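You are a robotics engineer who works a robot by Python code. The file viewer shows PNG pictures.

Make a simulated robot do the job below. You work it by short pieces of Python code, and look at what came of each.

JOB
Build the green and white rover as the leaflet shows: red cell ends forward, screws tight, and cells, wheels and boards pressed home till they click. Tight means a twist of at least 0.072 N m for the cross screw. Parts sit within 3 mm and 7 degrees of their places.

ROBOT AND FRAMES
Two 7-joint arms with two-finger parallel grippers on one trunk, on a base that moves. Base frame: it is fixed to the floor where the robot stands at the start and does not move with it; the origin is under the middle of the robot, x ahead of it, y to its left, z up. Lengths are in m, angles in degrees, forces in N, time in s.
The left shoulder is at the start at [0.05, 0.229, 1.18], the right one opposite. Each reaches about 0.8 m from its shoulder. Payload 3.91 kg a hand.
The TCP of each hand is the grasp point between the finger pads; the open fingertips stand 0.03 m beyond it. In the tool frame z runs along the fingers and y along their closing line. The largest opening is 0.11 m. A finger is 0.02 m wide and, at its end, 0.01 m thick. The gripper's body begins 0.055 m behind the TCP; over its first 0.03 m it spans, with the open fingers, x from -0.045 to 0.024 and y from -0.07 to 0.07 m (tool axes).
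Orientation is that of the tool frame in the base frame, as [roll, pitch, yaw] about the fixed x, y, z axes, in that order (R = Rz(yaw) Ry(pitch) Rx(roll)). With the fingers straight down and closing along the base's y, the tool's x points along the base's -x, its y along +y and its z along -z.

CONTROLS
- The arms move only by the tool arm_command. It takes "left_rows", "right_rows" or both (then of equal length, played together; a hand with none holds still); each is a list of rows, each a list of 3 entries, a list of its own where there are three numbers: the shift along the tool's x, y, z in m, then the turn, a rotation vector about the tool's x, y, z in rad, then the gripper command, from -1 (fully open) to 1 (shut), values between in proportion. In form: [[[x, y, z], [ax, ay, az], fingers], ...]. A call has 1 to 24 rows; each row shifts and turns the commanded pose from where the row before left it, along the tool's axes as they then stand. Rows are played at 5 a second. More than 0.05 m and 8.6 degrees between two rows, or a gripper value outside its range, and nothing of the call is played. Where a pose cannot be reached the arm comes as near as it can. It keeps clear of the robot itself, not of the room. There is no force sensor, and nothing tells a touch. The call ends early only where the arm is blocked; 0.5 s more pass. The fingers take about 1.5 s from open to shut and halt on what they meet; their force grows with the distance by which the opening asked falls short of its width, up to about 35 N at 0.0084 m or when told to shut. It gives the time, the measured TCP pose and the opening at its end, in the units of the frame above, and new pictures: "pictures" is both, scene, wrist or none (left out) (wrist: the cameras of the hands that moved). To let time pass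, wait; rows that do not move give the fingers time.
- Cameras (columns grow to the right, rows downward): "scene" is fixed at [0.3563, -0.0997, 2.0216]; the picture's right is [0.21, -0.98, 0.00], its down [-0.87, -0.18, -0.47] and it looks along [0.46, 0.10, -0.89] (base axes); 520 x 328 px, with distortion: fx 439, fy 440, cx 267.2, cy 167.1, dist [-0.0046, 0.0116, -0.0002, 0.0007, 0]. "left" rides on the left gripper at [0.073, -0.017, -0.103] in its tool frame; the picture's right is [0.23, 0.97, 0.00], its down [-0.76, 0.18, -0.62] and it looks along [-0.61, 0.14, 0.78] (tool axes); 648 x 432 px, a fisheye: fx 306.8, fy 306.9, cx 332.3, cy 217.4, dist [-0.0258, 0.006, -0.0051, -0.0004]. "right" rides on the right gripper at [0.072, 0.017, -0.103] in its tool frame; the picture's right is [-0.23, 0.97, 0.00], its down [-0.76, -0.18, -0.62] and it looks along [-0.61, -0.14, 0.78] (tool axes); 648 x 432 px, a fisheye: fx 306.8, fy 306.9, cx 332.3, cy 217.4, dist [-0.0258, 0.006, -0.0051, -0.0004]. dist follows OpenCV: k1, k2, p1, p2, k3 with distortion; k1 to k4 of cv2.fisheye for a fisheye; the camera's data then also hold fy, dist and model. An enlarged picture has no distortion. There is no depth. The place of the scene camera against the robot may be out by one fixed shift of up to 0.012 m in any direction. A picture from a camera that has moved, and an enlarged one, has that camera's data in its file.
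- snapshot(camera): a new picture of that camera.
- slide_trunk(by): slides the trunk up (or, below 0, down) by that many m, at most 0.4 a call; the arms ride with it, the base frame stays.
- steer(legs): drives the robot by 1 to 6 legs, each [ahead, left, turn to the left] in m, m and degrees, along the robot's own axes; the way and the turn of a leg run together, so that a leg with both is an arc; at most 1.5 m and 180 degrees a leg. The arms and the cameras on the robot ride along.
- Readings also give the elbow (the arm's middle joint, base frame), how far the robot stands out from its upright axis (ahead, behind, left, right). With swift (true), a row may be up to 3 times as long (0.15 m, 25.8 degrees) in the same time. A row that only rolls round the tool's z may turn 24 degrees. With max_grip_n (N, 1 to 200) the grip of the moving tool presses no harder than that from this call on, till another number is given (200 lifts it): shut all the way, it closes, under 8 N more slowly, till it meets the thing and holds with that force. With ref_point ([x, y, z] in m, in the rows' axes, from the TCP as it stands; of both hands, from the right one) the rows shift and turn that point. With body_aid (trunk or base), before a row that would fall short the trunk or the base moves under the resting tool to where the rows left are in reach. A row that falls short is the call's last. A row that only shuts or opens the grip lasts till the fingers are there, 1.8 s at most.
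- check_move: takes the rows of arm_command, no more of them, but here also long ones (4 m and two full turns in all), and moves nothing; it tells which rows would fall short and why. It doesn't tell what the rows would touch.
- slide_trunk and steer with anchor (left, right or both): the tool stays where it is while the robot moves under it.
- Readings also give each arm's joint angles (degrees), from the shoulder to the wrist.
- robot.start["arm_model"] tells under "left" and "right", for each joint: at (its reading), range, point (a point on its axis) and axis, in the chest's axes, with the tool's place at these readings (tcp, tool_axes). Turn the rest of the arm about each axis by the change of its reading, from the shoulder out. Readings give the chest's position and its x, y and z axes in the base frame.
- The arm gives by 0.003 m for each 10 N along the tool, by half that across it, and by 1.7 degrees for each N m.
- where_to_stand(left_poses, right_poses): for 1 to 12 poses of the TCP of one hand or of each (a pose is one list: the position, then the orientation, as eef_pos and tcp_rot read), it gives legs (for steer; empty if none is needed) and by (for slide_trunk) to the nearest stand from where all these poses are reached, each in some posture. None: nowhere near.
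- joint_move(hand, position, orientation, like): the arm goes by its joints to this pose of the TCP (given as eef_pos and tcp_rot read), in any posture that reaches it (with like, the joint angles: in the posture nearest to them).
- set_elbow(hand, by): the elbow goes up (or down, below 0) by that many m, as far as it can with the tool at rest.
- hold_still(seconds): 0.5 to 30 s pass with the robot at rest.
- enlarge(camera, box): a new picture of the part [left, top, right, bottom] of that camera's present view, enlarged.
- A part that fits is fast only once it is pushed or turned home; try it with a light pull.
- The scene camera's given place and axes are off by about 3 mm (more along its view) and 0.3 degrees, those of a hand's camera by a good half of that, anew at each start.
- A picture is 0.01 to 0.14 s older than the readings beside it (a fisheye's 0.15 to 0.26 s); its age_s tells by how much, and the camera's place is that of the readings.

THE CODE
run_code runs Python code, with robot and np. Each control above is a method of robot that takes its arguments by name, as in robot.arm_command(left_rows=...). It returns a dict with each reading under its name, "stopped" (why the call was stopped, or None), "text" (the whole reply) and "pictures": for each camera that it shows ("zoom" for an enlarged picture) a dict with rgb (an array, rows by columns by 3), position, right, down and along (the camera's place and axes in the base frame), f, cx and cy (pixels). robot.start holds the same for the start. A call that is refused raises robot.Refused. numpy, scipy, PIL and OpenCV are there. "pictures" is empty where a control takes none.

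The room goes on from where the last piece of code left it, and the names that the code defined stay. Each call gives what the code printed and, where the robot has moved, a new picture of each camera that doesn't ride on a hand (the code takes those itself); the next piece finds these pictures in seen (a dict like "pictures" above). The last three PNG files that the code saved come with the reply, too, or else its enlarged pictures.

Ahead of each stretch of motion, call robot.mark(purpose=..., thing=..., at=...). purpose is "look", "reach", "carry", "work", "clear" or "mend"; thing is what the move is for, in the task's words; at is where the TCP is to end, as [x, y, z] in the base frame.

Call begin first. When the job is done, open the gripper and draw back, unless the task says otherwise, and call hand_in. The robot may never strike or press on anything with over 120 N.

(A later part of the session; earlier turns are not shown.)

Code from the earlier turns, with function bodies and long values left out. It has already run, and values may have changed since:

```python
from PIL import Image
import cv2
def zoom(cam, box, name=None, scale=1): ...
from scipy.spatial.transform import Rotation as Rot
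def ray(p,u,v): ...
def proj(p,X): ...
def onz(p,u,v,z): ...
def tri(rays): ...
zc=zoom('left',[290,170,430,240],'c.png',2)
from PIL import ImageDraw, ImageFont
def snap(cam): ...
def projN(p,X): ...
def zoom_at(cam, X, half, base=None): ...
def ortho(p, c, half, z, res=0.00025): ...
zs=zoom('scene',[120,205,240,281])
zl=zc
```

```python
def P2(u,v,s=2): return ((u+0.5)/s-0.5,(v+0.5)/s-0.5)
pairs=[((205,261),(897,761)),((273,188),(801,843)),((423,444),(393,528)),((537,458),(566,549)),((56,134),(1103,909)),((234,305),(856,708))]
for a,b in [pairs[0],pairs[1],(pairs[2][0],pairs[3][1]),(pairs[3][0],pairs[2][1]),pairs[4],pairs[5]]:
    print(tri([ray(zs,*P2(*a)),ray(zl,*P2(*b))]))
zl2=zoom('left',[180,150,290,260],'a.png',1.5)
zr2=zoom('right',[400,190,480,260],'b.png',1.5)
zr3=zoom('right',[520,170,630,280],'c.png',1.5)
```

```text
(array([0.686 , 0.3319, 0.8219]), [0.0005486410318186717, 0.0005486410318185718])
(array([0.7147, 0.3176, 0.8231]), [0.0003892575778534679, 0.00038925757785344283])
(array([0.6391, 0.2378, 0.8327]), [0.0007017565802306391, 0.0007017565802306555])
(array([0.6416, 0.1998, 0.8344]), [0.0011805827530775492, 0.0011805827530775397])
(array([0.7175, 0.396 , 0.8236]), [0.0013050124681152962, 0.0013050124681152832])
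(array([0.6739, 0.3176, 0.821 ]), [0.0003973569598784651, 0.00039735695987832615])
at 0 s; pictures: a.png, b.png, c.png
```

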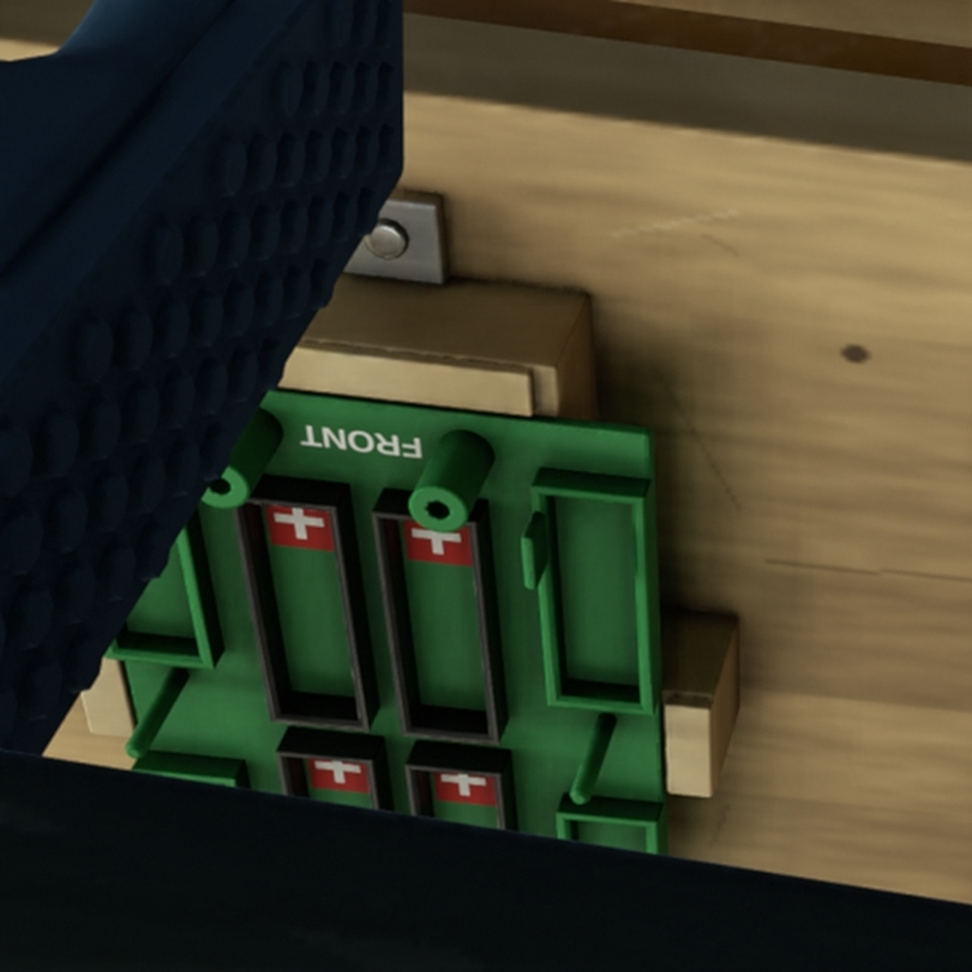

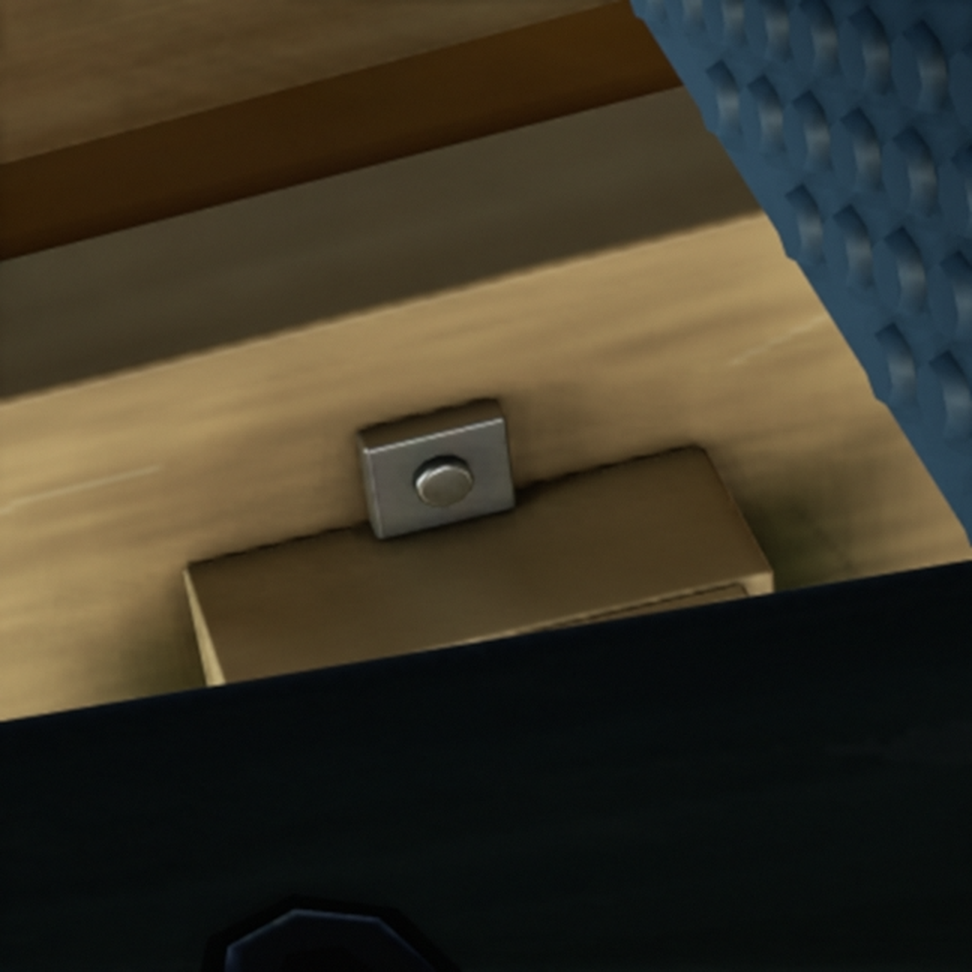

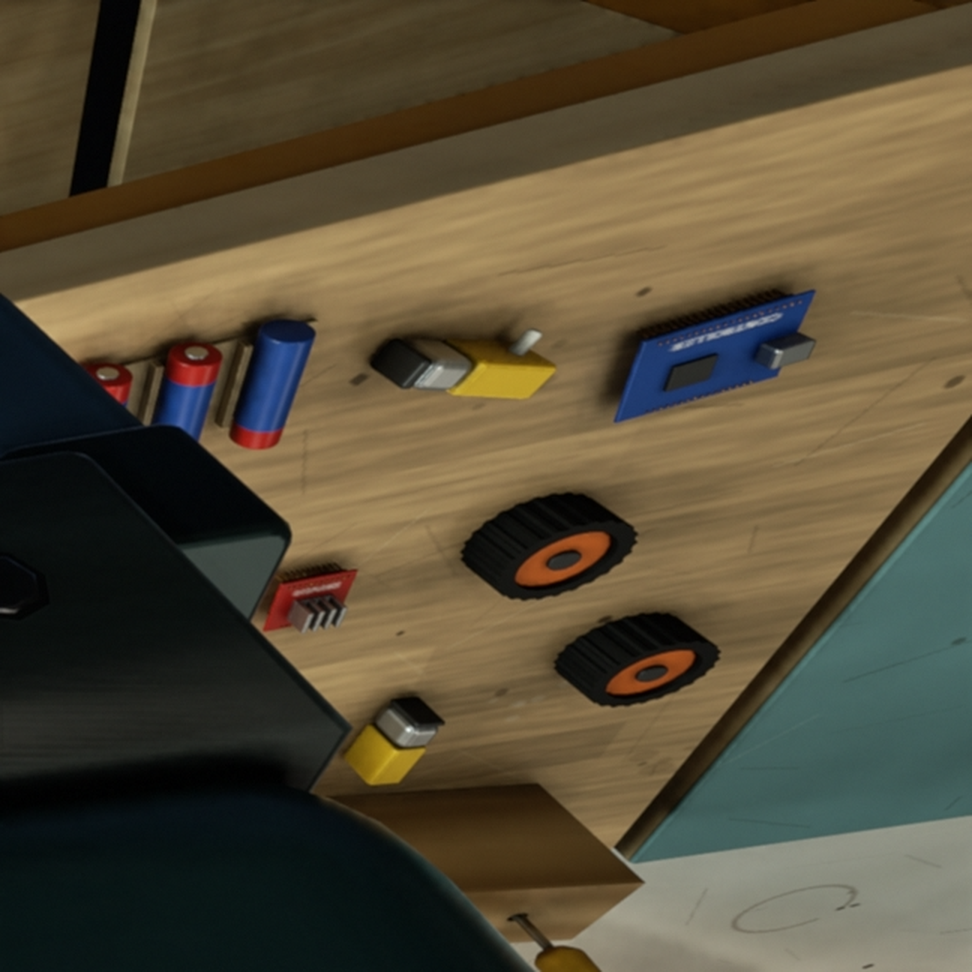

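```python
print(tri([ray(zr3,*P2(358,379,1.5)),ray(zl,*P2(897,761))]))
print(tri([ray(zr3,*P2(196,353,1.5)),ray(zl,*P2(566,549))]))
print(tri([ray(zr2,*P2(444,485,1.5)),ray(zl2,*P2(386,241,1.5))]))
print(tri([ray(zs,*P2(893,470)),ray(zl2,*P2(855,353,1.5))]))
def mosaic(cam,x0,x1,y0,y1,z,res,tile=0.2):
    base=snap(cam)
    nx=int(round((x1-x0)/tile)); ny=int(round((y1-y0)/tile))
    rows=[]
    for i in range(nx):
        row=[]
        for j in range(ny):
            c=(x1-(i+.5)*tile,y1-(j+.5)*tile)
            try:
                p=zoom_at(cam,[c[0],c[1],z],tile*0.75,base)
                row.append(ortho(p,c,tile/2,z,res))
            except Exception as e:
                n=int(round(tile/res)); row.append(np.zeros((n,n,3),np.uint8))
        rows.append(np.hstack(row))
    return np.vstack(rows)
def grid(img,x1,y1,res,step=0.1,col=(255,255,0)):
    im=Image.fromarray(img.copy()); d=ImageDraw.Draw(im)
    H,W=img.shape[:2]
    x=np.floor(x1/step)*step
    while (x1-x)/res<H:
        r=(x1-x)/res; d.line([(0,r),(12,r)],fill=col); d.text((14,r-5),'%.3f'%x,fill=col)
        y=np.floor(y1/step)*step
        while (y1-y)/res<W:
            c=(y1-y)/res; d.line([(c-3,r),(c+3,r)],fill=col); d.line([(c,r-3),(c,r+3)],fill=col); y-=step
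        x-=step
    y=np.floor(y1/step)*step
    while (y1-y)/res<W:
        c=(y1-y)/res; d.line([(c,0),(c,12)],fill=col); d.text((c-12,14),'%.3f'%y,fill=col); y-=step
    return im
M=mosaic('scene',0.5,1.5,-0.7,0.9,0.83,0.001)
grid(M,1.5,0.9,0.001).save('a.png')
```

```text
(array([0.6674, 0.323 , 0.8453]), [0.0016084697767486445, 0.0016084697767487475])
(array([0.6204, 0.2311, 0.8595]), [0.0011578472316470662, 0.0011578472316470707])
(array([ 0.6342, -0.0222,  0.8562]), [0.0008454289786243977, 0.0008454289786242488])
(array([0.662 , 0.0874, 0.8275]), [0.0026911533327035426, 0.0026911533327035066])
at 0 s; pictures: a.png
```

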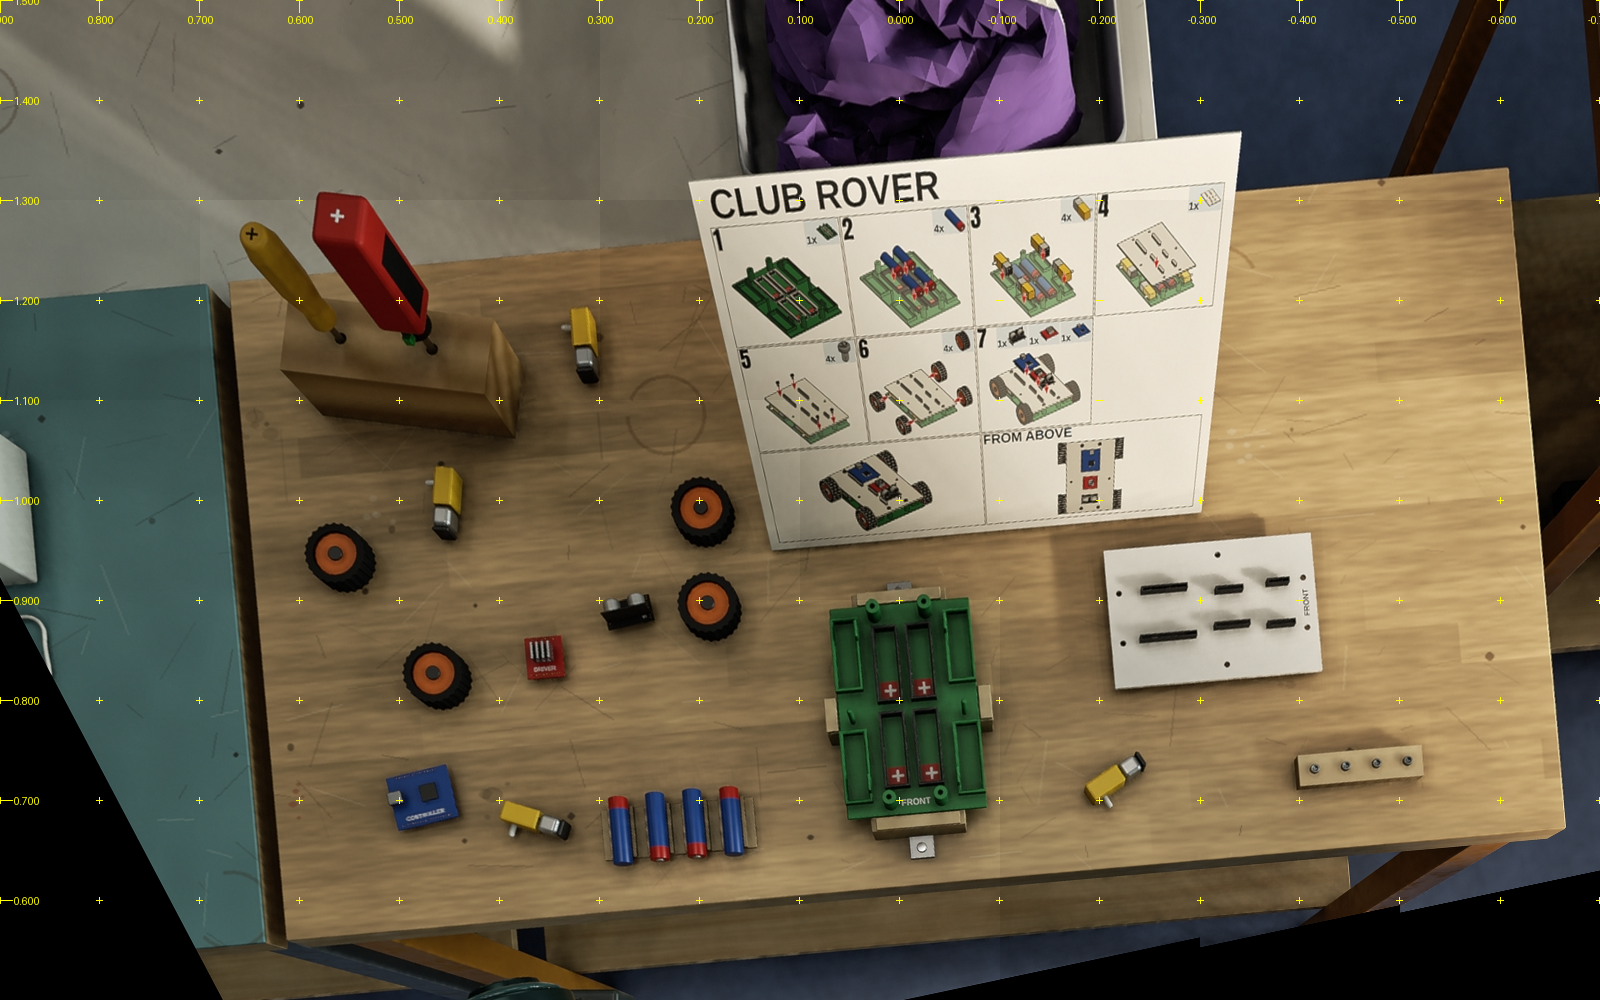

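```python
import time
pr=snap('right'); pl=snap('left')
for u in (130,200,260,330,400,470,540):
    print(u,onz(pr,u,0,0.0),onz(pr,u,0,0.25),onz(pl,u,0,0.0))
# legs: floor contact
print('leg feet L cam',onz(pl,412,93,0),onz(pl,165,72,0))
print('leg feet R cam',onz(pr,500,67,0),onz(pr,252,133,0))
print('shelf corner', tri([ray(pl,139,89),ray(pr,244,160)]))
print('table corner', tri([ray(pl,25,146),ray(pr,222,252)]),tri([ray(pl,522,192),ray(pr,645,140)]))
def pose(p,yaw=180,tilt=0): return list(p)+[180,tilt,yaw]
for nm,L in (('motorD',[[1.15,0.31,0.86,180,0,180]]),('motorD45',[[1.15,0.31,0.86,180,45,180]]),('driver',[[1.1,0.45,1.03,180,0,180]]),('chassis',[[0.85,0.0,0.89,180,0,180]])):
    r=robot.where_to_stand(left_poses=L); print(nm,r['text'])
```

```text
130 [-0.1708 -0.9612  0.    ] [-0.0889 -0.7991  0.25  ] [ 0.3135 -0.8464  0.    ]
200 [ 0.0082 -0.6348  0.    ] [ 0.055  -0.5367  0.25  ] [ 0.3297 -0.4573  0.    ]
260 [ 0.1093 -0.3953  0.    ] [ 0.1362 -0.3442  0.25  ] [ 0.3131 -0.1861  0.    ]
330 [ 0.1885 -0.132   0.    ] [ 0.1998 -0.1326  0.25  ] [0.2651 0.0974 0.    ]
400 [0.2359 0.1379 0.    ] [0.2379 0.0843 0.25  ] [0.1842 0.3721 0.    ]
470 [0.2534 0.441  0.    ] [0.252  0.3279 0.25  ] [0.06  0.664 0.   ]
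540 [0.2338 0.8206 0.    ] [0.2362 0.633  0.25  ] [-0.1345  1.0102  0.    ]
leg feet L cam [0.5778 0.5472 0.    ] [ 0.684 -0.602  0.   ]
leg feet R cam [0.5675 0.5577 0.    ] [ 0.6732 -0.611   0.    ]
shelf corner (array([ 0.6895, -0.5891,  0.2529]), [0.003405087607506221, 0.0034050876075061623])
table corner (array([ 0.508 , -0.3518,  1.0091]), [0.025781797752654614, 0.0257817977526548]) (array([0.5607, 0.6636, 0.7789]), [0.0003174360346993799, 0.0003174360346994712])
motorD legs: None
by: None
motorD45 legs: [[0.3, 0.225, 0.0], [0.0, 0.0, -60.0]]
by: -0.2
driver legs: None
by: None
chassis legs: [[0.3, -0.075, 0.0], [0.0, 0.0, -15.0]]
by: 0.0
at 0 s; pictures: scene
```

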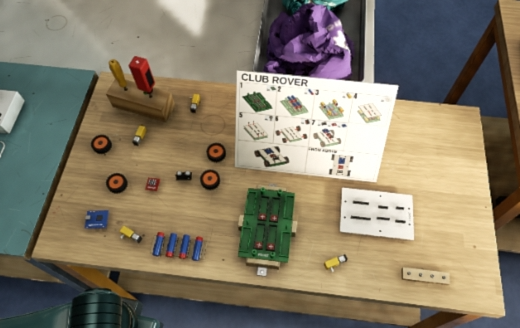

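```python
from scipy.optimize import least_squares
AM=robot.start['arm_model']
def fk(hand,q,pts=False):
    m=AM[hand]; R=np.eye(3); t=np.zeros(3); P=[]
    for i in range(7):
        a=np.array(m['axis'][i]); a=a/np.linalg.norm(a); p=np.array(m['point'][i])
        P.append(R@p+t)
        Ri=Rot.from_rotvec(a*np.radians(q[i]-m['at'][i])).as_matrix()
        t=R@(p-Ri@p)+t; R=R@Ri
    T=Rot.from_matrix(np.array(m['tool_axes']).T).as_matrix()
    if pts: return R@np.array(m['tcp'])+t, R@T, np.array(P)
    return R@np.array(m['tcp'])+t, R@T
def eul(r): return Rot.from_euler('xyz',r,degrees=True).as_matrix()
def toeul(R): return Rot.from_matrix(R).as_euler('xyz',degrees=True)
def Rz(a): return Rot.from_euler('z',a,degrees=True).as_matrix()
def Ry(a): return Rot.from_euler('y',a,degrees=True).as_matrix()
def Rx(a): return Rot.from_euler('x',a,degrees=True).as_matrix()
def ik(hand,p,R,stand=(0,0,0,1.18),q0=None,margin=3):
    Rc=Rz(stand[2]); pc=np.array([stand[0],stand[1],stand[3]])
    pl_=Rc.T@(np.array(p)-pc); Rl=Rc.T@R
    rg=np.array(AM[hand]['range']); lo=rg[:,0]+margin; hi=rg[:,1]-margin
    q0=np.array(AM[hand]['at']) if q0 is None else np.array(q0,float)
    q0=np.clip(q0,lo+.1,hi-.1)
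    def f(q):
        a,B=fk(hand,q)
        return np.r_[(a-pl_)*1000,Rot.from_matrix(B@Rl.T).as_rotvec()*200,(q-q0)*0.002]
    s=least_squares(f,q0,bounds=(lo,hi),max_nfev=60)
    e=f(s.x)
    return s.x,np.linalg.norm(e[:3]),np.degrees(np.linalg.norm(e[3:6])/200)
print(fk('left',AM['left']['at']))
P=fk('left',AM['left']['at'],True)[2]
print(np.linalg.norm(P[3]-P[1]),np.linalg.norm(P[5]-P[3]))
for x in (0.7,0.8,0.85,0.9,0.95,1.0,1.05,1.1,1.15):
    r=robot.where_to_stand(left_poses=[[x,0.3,0.86,180,0,180]]); print(x,r['text'].replace('\n',' '))
for x in (0.9,1.0,1.1,1.2,1.4):
    r=robot.where_to_stand(left_poses=[[-x,0.3,0.86,180,0,0]]); print(-x,r['text'].replace('\n',' '))
```

```text
(array([0.3933, 0.1381, 0.0482]), array([[-1.    , -0.0016,  0.0002],
       [-0.0016,  1.    , -0.0014],
       [-0.0002, -0.0014, -1.    ]]))
0.3106662839768745 0.30076987881102724
0.7 legs: [[0.225, 0.0, 0.0]] by: 0.0
0.8 legs: [[0.3, 0.0, 0.0]] by: 0.0
0.85 legs: [[0.3, 0.0, 0.0], [0.0, 0.0, -15.0]] by: 0.0
0.9 legs: [[0.3, 0.075, 0.0], [0.0, 0.0, -15.0]] by: -0.1
0.95 legs: [[0.3, 0.075, 0.0], [0.0, 0.0, -30.0]] by: -0.1
1.0 legs: [[0.3, 0.15, 0.0], [0.0, 0.0, -60.0]] by: -0.1
1.05 legs: [[0.3, 0.225, 0.0], [0.0, 0.0, -60.0]] by: -0.1
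1.1 legs: [[0.3, 0.225, 0.0], [0.0, 0.0, -60.0]] by: -0.1
1.15 legs: None by: None
-0.9 legs: [[-0.525, 0.0, 0.0]] by: 0.0
-1.0 legs: [[-0.6, 0.0, 0.0]] by: 0.0
-1.1 legs: [[-0.675, 0.0, 0.0]] by: -0.1
-1.2 legs: [[-0.6, 0.0, 0.0], [0.0, 0.0, 60.0]] by: 0.0
-1.4 legs: [[-0.825, 0.6, 0.0], [0.0, 0.0, 90.0]] by: -0.1
at 0 s; pictures: scene
```

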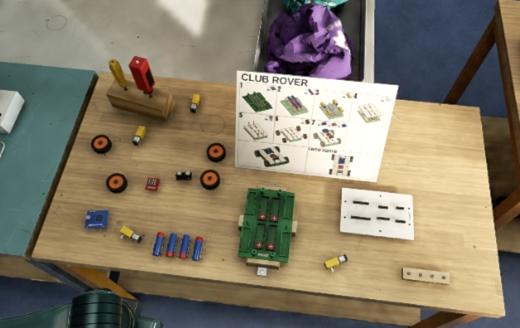

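```python
def edge(y): return 0.612-0.0875*y
for hand in ('left','right'):
  for y in (0.5,0.3,0.0,-0.3,-0.5):
    for x in (0.9,1.0,1.1,1.15,1.2):
        r=robot.where_to_stand(**{hand+'_poses':[[x,y,0.86,180,0,180]]})
        L=r.get('legs')
        if L: print(hand,x,y,L,r['by'],'clear %.3f'%((edge(L[0][1])-L[0][0])*np.cos(np.radians(5))))
        else: print(hand,x,y,None)
```

```text
left 0.9 0.5 [[0.3, 0.225, 0.0], [0.0, 0.0, -30.0]] 0.0 clear 0.291
left 1.0 0.5 [[0.3, 0.3, 0.0], [0.0, 0.0, -60.0]] -0.1 clear 0.285
left 1.1 0.5 None
left 1.15 0.5 None
left 1.2 0.5 None
left 0.9 0.3 [[0.3, 0.075, 0.0], [0.0, 0.0, -15.0]] -0.1 clear 0.304
left 1.0 0.3 [[0.3, 0.15, 0.0], [0.0, 0.0, -60.0]] -0.1 clear 0.298
left 1.1 0.3 [[0.3, 0.225, 0.0], [0.0, 0.0, -60.0]] -0.1 clear 0.291
left 1.15 0.3 None
left 1.2 0.3 None
left 0.9 0.0 [[0.3, -0.075, 0.0], [0.0, 0.0, -30.0]] 0.0 clear 0.317
left 1.0 0.0 [[0.3, 0.0, 0.0], [0.0, 0.0, -60.0]] -0.1 clear 0.311
left 1.1 0.0 [[0.3, -0.075, 0.0], [0.0, 0.0, -60.0]] -0.1 clear 0.317
left 1.15 0.0 None
left 1.2 0.0 None
left 0.9 -0.3 [[0.375, -0.45, 0.0]] -0.1 clear 0.275
left 1.0 -0.3 [[0.375, -0.45, 0.0], [0.0, 0.0, -30.0]] 0.0 clear 0.275
left 1.1 -0.3 [[0.375, -0.45, 0.0], [0.0, 0.0, -60.0]] -0.1 clear 0.275
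left 1.15 -0.3 [[0.375, -0.45, 0.0], [0.0, 0.0, -60.0]] -0.1 clear 0.275
left 1.2 -0.3 [[0.75, -0.975, 0.0], [0.0, 0.0, -15.0]] -0.1 clear -0.052
left 0.9 -0.5 [[0.375, -0.45, 0.0], [0.0, 0.0, -15.0]] -0.1 clear 0.275
left 1.0 -0.5 [[0.375, -0.45, 0.0], [0.0, 0.0, -60.0]] 0.0 clear 0.275
left 1.1 -0.5 [[0.675, -0.975, 0.0]] 0.0 clear 0.022
left 1.15 -0.5 [[0.75, -0.975, 0.0]] 0.0 clear -0.052
left 1.2 -0.5 [[0.75, -0.975, 0.0]] 0.0 clear -0.052
right 0.9 0.5 [[0.3, 0.3, 0.0], [0.0, 0.0, 60.0]] 0.0 clear 0.285
right 1.0 0.5 [[0.3, 0.3, 0.0], [0.0, 0.0, 90.0]] -0.1 clear 0.285
right 1.1 0.5 None
right 1.15 0.5 None
right 1.2 0.5 None
right 0.9 0.3 [[0.3, 0.3, 0.0], [0.0, 0.0, 30.0]] 0.0 clear 0.285
right 1.0 0.3 [[0.3, 0.3, 0.0], [0.0, 0.0, 60.0]] -0.1 clear 0.285
right 1.1 0.3 [[0.3, 0.225, 0.0], [0.0, 0.0, 90.0]] -0.1 clear 0.291
right 1.15 0.3 None
right 1.2 0.3 None
right 0.9 0.0 [[0.3, 0.075, 0.0], [0.0, 0.0, 30.0]] 0.0 clear 0.304
right 1.0 0.0 [[0.3, 0.0, 0.0], [0.0, 0.0, 60.0]] -0.1 clear 0.311
right 1.1 0.0 [[0.3, 0.075, 0.0], [0.0, 0.0, 60.0]] -0.1 clear 0.304
right 1.15 0.0 None
right 1.2 0.0 None
right 0.9 -0.3 [[0.3, -0.075, 0.0], [0.0, 0.0, 15.0]] -0.1 clear 0.317
right 1.0 -0.3 [[0.3, -0.15, 0.0], [0.0, 0.0, 60.0]] -0.1 clear 0.324
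right 1.1 -0.3 [[0.375, -0.45, 0.0], [0.0, 0.0, 90.0]] -0.1 clear 0.275
right 1.15 -0.3 [[0.375, -0.45, 0.0], [0.0, 0.0, 90.0]] -0.1 clear 0.275
right 1.2 -0.3 None
right 0.9 -0.5 [[0.3, -0.225, 0.0], [0.0, 0.0, 30.0]] 0.0 clear 0.330
right 1.0 -0.5 [[0.375, -0.45, 0.0], [0.0, 0.0, 30.0]] -0.1 clear 0.275
right 1.1 -0.5 [[0.375, -0.45, 0.0], [0.0, 0.0, 60.0]] -0.1 clear 0.275
right 1.15 -0.5 [[0.375, -0.45, 0.0], [0.0, 0.0, 60.0]] -0.1 clear 0.275
right 1.2 -0.5 [[0.75, -0.975, 0.0], [0.0, 0.0, 90.0]] -0.1 clear -0.052
at 0 s; pictures: scene
```

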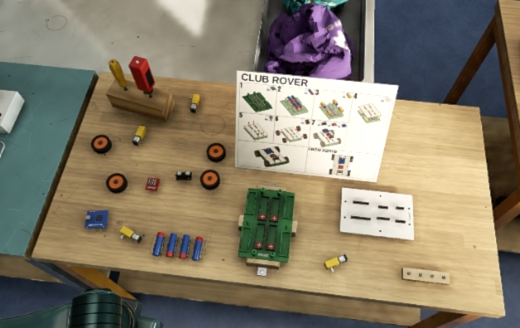

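```python
import pickle,os
VIEWS={}
def tiles(cam,boxes):
    return [robot.enlarge(camera=cam,box=[int(round(x)) for x in b])['pictures']['zoom'] for b in boxes]
VIEWS['L0']=dict(cam='left',base=snap('left'),z=tiles('left',[[u,150,u+108,258] for u in (20,100,180,270,360,440)]),state=robot.start)
VIEWS['R0']=dict(cam='right',base=snap('right'),z=tiles('right',[[400,170,508,278],[520,160,628,268],[540,250,648,358]]),state=robot.start)
sb=[[u,v,u+87,v+55] for v in range(45,290,45) for u in range(30,440,75)]
VIEWS['S0']=dict(cam='scene',base=snap('scene'),z=tiles('scene',sb))
def best_tile(V,X):
    best=None
    for p in V['z']:
        uv=projN(p,np.array(X,float)); H,W=p['rgb'].shape[:2]
        m=min(uv[0],W-uv[0],uv[1],H-uv[1])
        if best is None or m>best[0]: best=(m,p)
    return best[1]
def orthoV(V,c,half,z,res,yaw=0):
    hx,hy=(half if np.iterable(half) else (half,half))
    nx=int(round(2*hx/res)); ny=int(round(2*hy/res))
    xs=hx-(np.arange(nx)+0.5)*res; ys=hy-(np.arange(ny)+0.5)*res
    G=np.stack([np.repeat(xs[:,None],ny,1),np.repeat(ys[None,:],nx,0),np.zeros((nx,ny))],-1)@Rz(yaw).T+np.array([c[0],c[1],z])
    return sampleV(V,G)
def sampleV(V,G):
    out=np.zeros(G.shape[:2]+(3,),np.uint8); sc=np.full(G.shape[:2],-1.0)
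    for p in ([V['base']] if 'base' in V else [])+V['z']:
        uv=projN(p,G).astype(np.float32); H,W=p['rgb'].shape[:2]
        m=np.minimum(np.minimum(uv[...,0],W-1-uv[...,0]),np.minimum(uv[...,1],H-1-uv[...,1]))
        front=((G-p['position'])@p['along'])>0
        m=np.where((m>0)&front,m+p['f'],-2)
        sel=m>sc
        if sel.any():
            im=cv2.remap(p['rgb'],uv[...,0],uv[...,1],cv2.INTER_CUBIC)
            out[sel]=im[sel]; sc[sel]=m[sel]
    return out
ims=[orthoV(VIEWS['S0'],c,0.05,0.84,0.00025) for c in ((0.68,0.365),(0.718,-0.213),(0.995,0.45),(1.15,0.31))]
Image.fromarray(np.hstack(ims)).save('a.png')
Image.fromarray(orthoV(VIEWS['S0'],(0.775,-0.012),(0.14,0.1),0.86,0.00025,5)).save('b.png')
lf=zoom('scene',[312,92,352,122],'c.png',2)
```

```text
at 0 s; pictures: a.png, b.png, c.png
```

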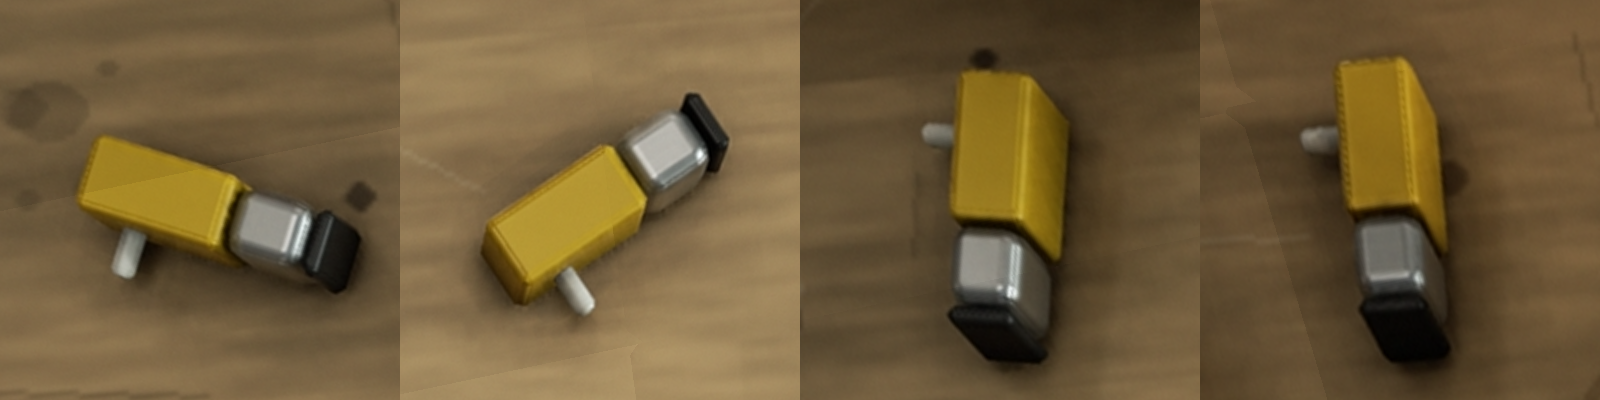

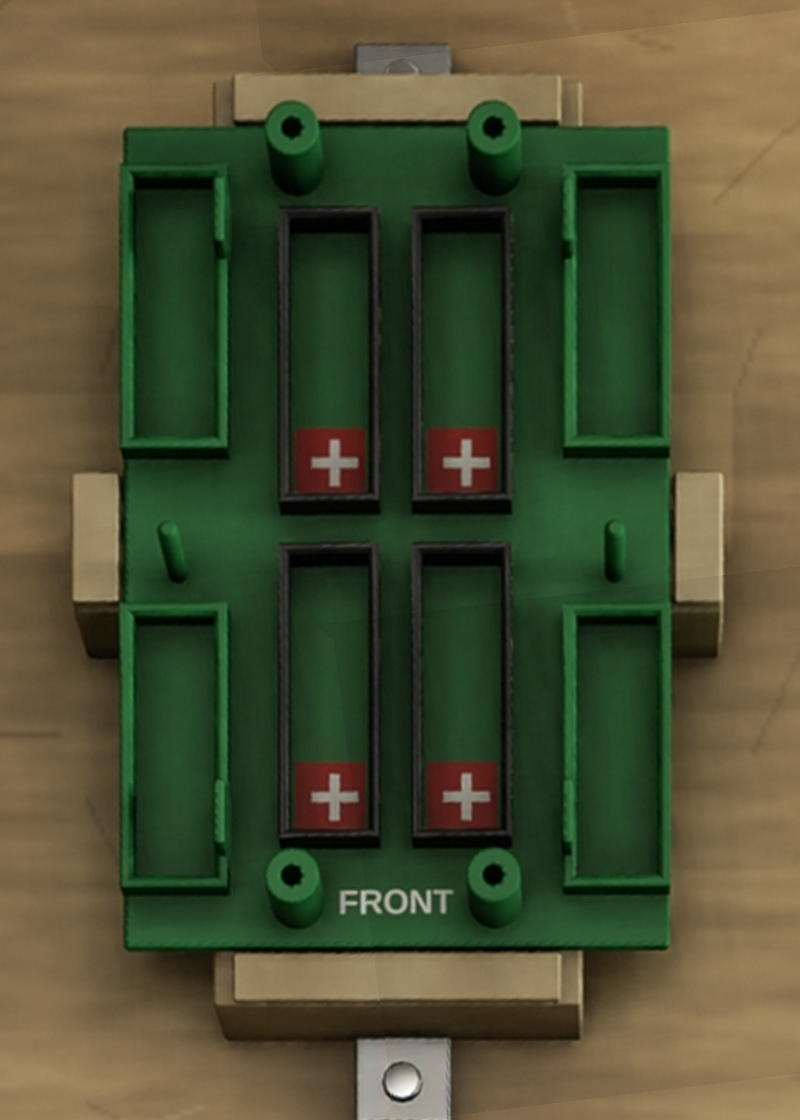

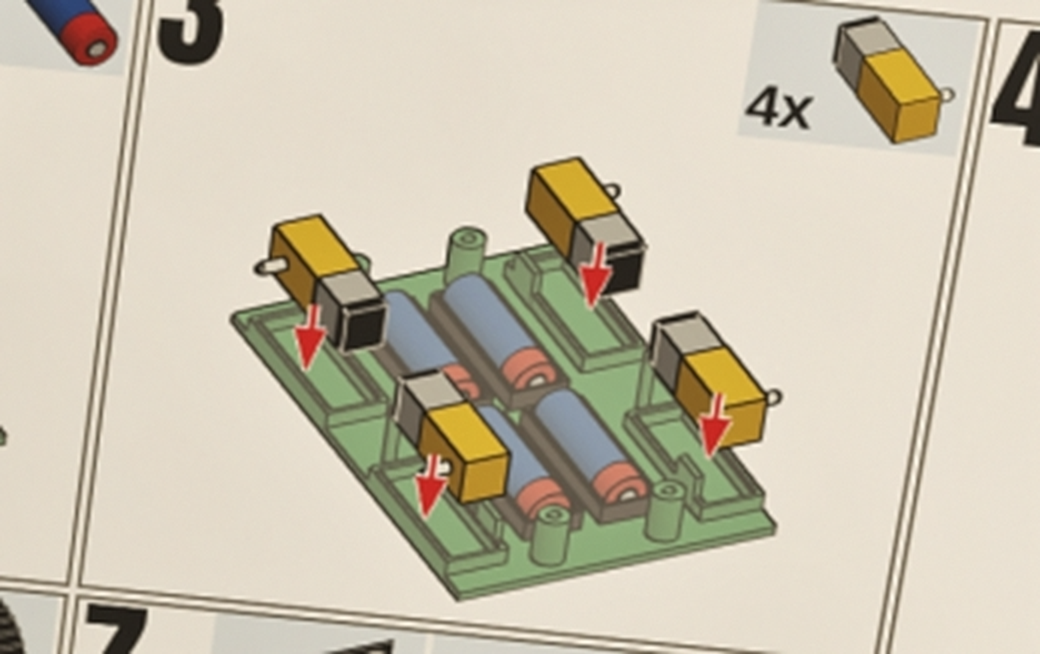

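```python
LOG=[]
def keep(r,tag=''):
    global ST
    ST={k:v for k,v in r.items() if k not in('pictures',)}
    LOG.append((tag,ST)); return r
robot.mark(purpose='reach',thing='cells',at=[0.712,0.122,1.227])
r=keep(robot.steer(legs=[[0.3295,-0.0654,5.0]]),'steer')
print(r['text'])
for cam,n in (('left','b.png'),('right','c.png')):
    p=snap(cam); print(p['position'])
    Image.fromarray(p['rgb']).resize((1296,864),Image.LANCZOS).save(n)
```

```text
t: 2.5
left_eef_pos: [0.7114, 0.1223, 1.2276]
left_tcp_rot: [-180.0, 0.0, -174.7]
left_width: 0.1099
left_joint angles: [113.7, 35.0, -75.5, 98.8, -64.5, 113.3, -108.2]
left_elbow: [0.5862, 0.3659, 1.2914]
right_eef_pos: [0.663, -0.1732, 1.171]
right_tcp_rot: [-180.0, 0.0, -174.8]
right_width: 0.1101
right_joint angles: [106.4, 43.7, -69.7, 121.6, -61.9, 109.4, -95.1]
right_elbow: [0.6472, -0.4538, 1.254]
trunk travel left (down, up): [-0.4, 0.103]
robot x, y, heading: [0.3326, -0.0504, 5.1]
stands out: [0.439, 0.295, 0.457, 0.497]
chest position: [0.332, -0.0513, 1.18]
chest axes: [[0.9958, 0.0914, -0.0003], [-0.0914, 0.9958, 0.0], [0.0003, 0.0, 1.0]]
[0.64   0.0994 1.3302]
[ 0.5905 -0.1609  1.2749]
at 3 s; pictures: scene, b.png, c.png
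```

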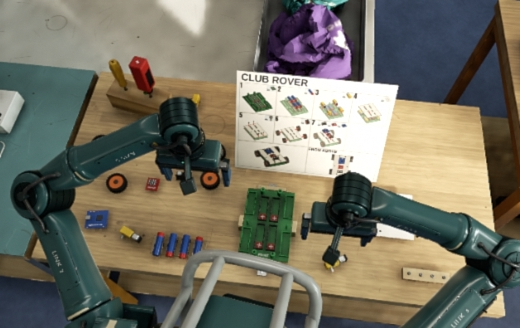

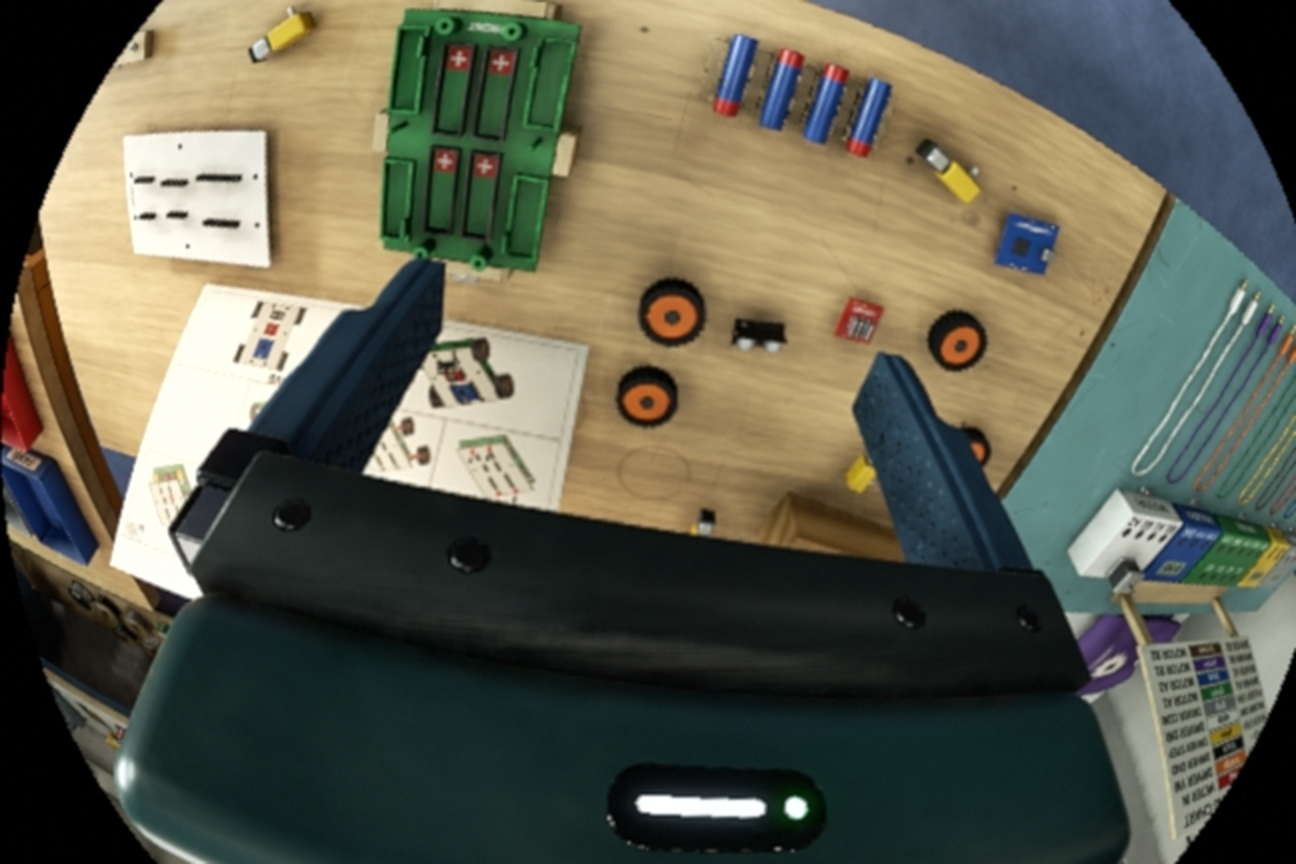

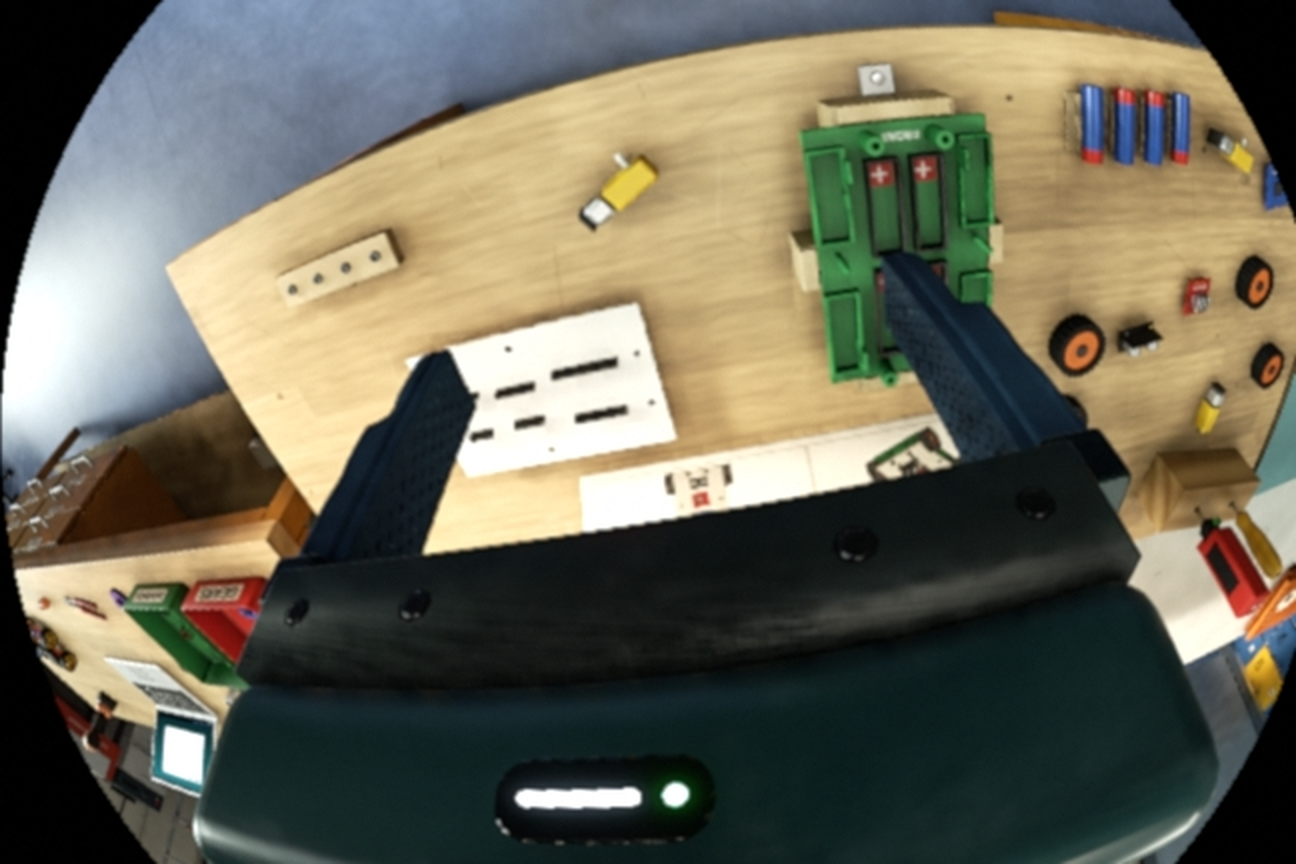

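```python
def capture(name,cam,boxes=None,pts=None,size=108):
    base=snap(cam); H,W=base['rgb'].shape[:2]
    if boxes is None:
        boxes=[]
        if pts is None:
            boxes=[[u,v,u+108,v+108] for v in (0,90,180) for u in range(45,560,90)]
        else:
            for X in pts:
                uv=projN(base,np.array(X,float))
                w,h=(size,size) if cam!='scene' else (size*0.8,size*0.5)
                u=int(np.clip(uv[0]-w/2,0,W-w)); v=int(np.clip(uv[1]-h/2,0,H-h))
                boxes.append([u,v,u+w,v+h])
    z=[]
    for b in boxes:
        try: z+=tiles(cam,[b])
        except robot.Refused as e: print('refused',b,e)
    VIEWS[name]=dict(cam=cam,base=base,z=z,state=dict(ST)); return VIEWS[name]
t0=time.time()
capture('L1','left'); capture('R1','right')
VIEWS['R1']['z']+=tiles('right',[[540,90,648,198],[540,220,648,328]])
print(time.time()-t0)
def gray(im):
    g=cv2.cvtColor(im,cv2.COLOR_RGB2GRAY).astype(np.float32)
    g=np.log(g+5); return cv2.GaussianBlur(g,(0,0),1.0)-cv2.GaussianBlur(g,(0,0),8)
spots=[(0.684,0.33),(0.662,0.088),(0.71,0.315),(0.72,0.14),(0.715,0.395)]
for c in spots:
    out=[]
    for a,b in (('L0','L1'),('R0','R1'),('L1','R1'),('S0','L1'),('S0','R1')):
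        best=[]
        for z in np.arange(0.81,0.85,0.001):
            A=gray(orthoV(VIEWS[a],c,0.012,z,0.0003)); B=gray(orthoV(VIEWS[b],c,0.012,z,0.0003))
            best.append((np.corrcoef(A.ravel(),B.ravel())[0,1],z))
        m=max(best); out.append('%s%s %.3f(%.2f)'%(a,b,m[1],m[0]))
    print(c,out)
ims=[orthoV(VIEWS[k],(0.775,-0.012),(0.13,0.09),0.86,0.00025,5) for k in ('L1','R1')]
Image.fromarray(np.hstack(ims)).save('a.png')
Image.fromarray(VIEWS['R1']['z'][-1]['rgb']).save('b.png')
```

```text
87.43157982826233
(0.684, 0.33) ['L0L1 0.846(0.31)', 'R0R1 0.843(0.39)', 'L1R1 0.843(0.59)', 'S0L1 0.830(0.22)', 'S0R1 0.812(0.24)']
(0.662, 0.088) ['L0L1 0.846(0.75)', 'R0R1 0.827(0.18)', 'L1R1 0.849(0.82)', 'S0L1 0.845(0.15)', 'S0R1 0.847(0.12)']
(0.71, 0.315) ['L0L1 0.846(0.85)', 'R0R1 0.842(0.41)', 'L1R1 0.841(0.56)', 'S0L1 0.834(0.10)', 'S0R1 0.830(0.47)']
(0.72, 0.14) ['L0L1 0.846(0.72)', 'R0R1 0.826(0.15)', 'L1R1 0.845(0.23)', 'S0L1 0.847(0.50)', 'S0R1 0.824(0.18)']
(0.715, 0.395) ['L0L1 0.846(0.94)', 'R0R1 0.842(0.91)', 'L1R1 0.840(0.84)', 'S0L1 0.821(0.54)', 'S0R1 0.849(0.26)']
at 3 s; pictures: a.png, b.png
```

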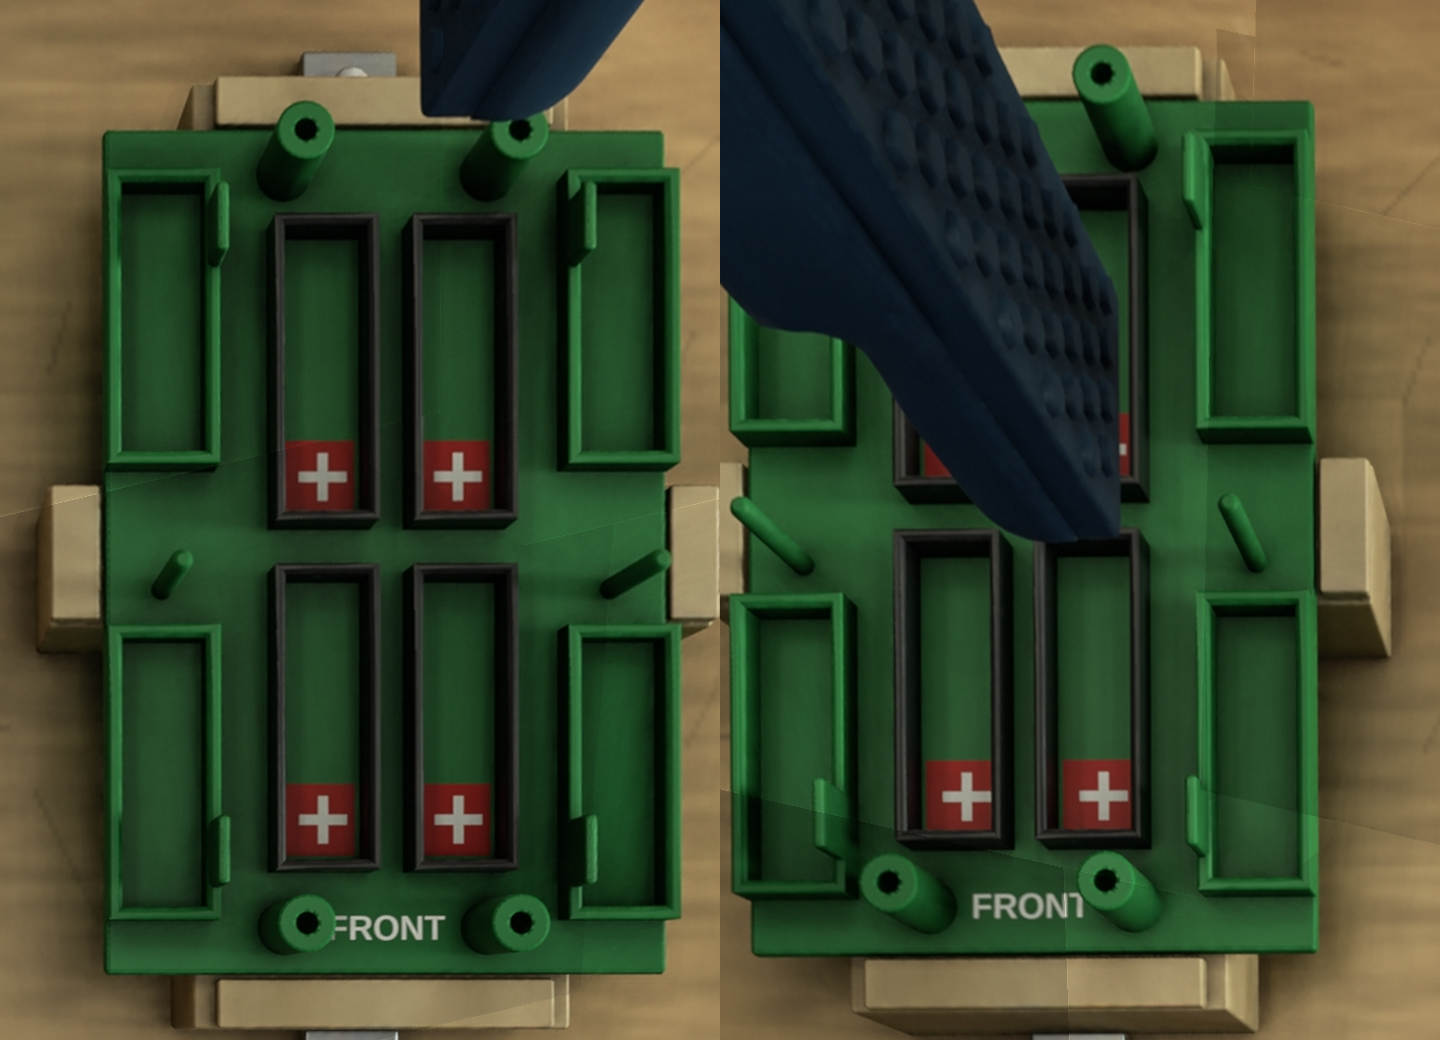

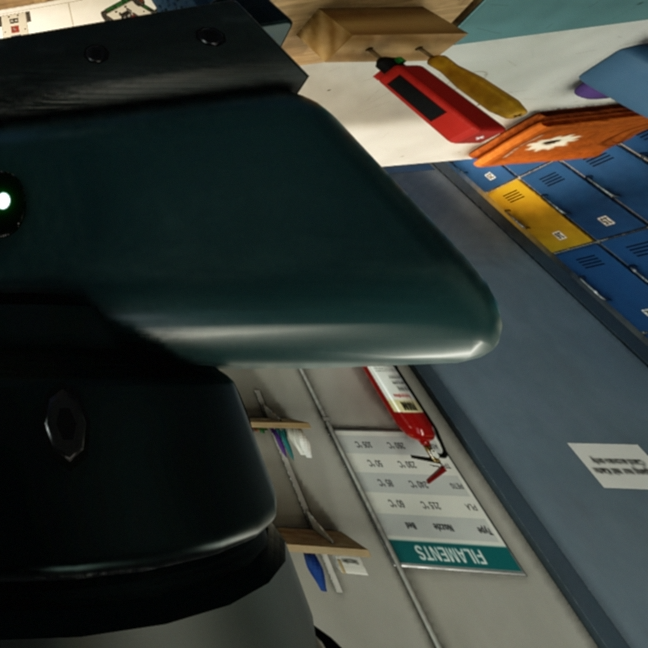

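```python
print(ST['left_joint angles'],ST['left_eef_pos'],ST['left_tcp_rot'],ST['left_width'])
def camR(p):
    M=np.array([p['right'],p['down'],p['along']]).T
    U,_,Vt=np.linalg.svd(M); return U@Vt
for k,h in (('L0','left'),('L1','left'),('R0','right'),('R1','right')):
    V=VIEWS[k]; s=V['state']; R=eul(s[h+'_tcp_rot']); p=np.array(s[h+'_eef_pos'])
    print(k,R.T@(V['base']['position']-p), toeul(R.T@camR(V['base'])))
    print('   fk',np.array(s['chest position'])+np.array(s['chest axes']).T@fk(h,s[h+'_joint angles'])[0], p)
fa=zoom('left',[150,115,258,223]); fb=zoom('left',[400,160,508,268])
Image.fromarray(np.hstack([np.clip(fa['rgb'].astype(float)*1.6,0,255).astype(np.uint8),np.clip(fb['rgb'].astype(float)*1.6,0,255).astype(np.uint8)])).save('a.png')
zz=zoom('scene',[290,185,390,250],'b.png',2)
```

```text
[113.7, 35.0, -75.5, 98.8, -64.5, 113.3, -108.2] [0.7114, 0.1223, 1.2276] [-180.0, 0.0, -174.7] 0.1099
L0 [ 0.0733 -0.0171 -0.104 ] [-38.5793   0.0255  76.8617]
   fk [0.3933 0.1378 1.228 ] [0.3934 0.1385 1.2272]
L1 [ 0.0732 -0.0162 -0.1026] [-38.6333  -0.0326  76.8983]
   fk [0.7109 0.1222 1.228 ] [0.7114 0.1223 1.2276]
R0 [ 0.0719  0.0165 -0.1011] [-38.6284  -0.0252 103.0285]
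   fk [ 0.3177 -0.1528  1.172 ] [ 0.318  -0.1518  1.1722]
R1 [ 0.0711  0.0188 -0.1039] [-38.608    0.0008 103.0685]
   fk [ 0.6622 -0.174   1.1721] [ 0.663  -0.1732  1.171 ]
at 3 s; pictures: a.png, b.png
```

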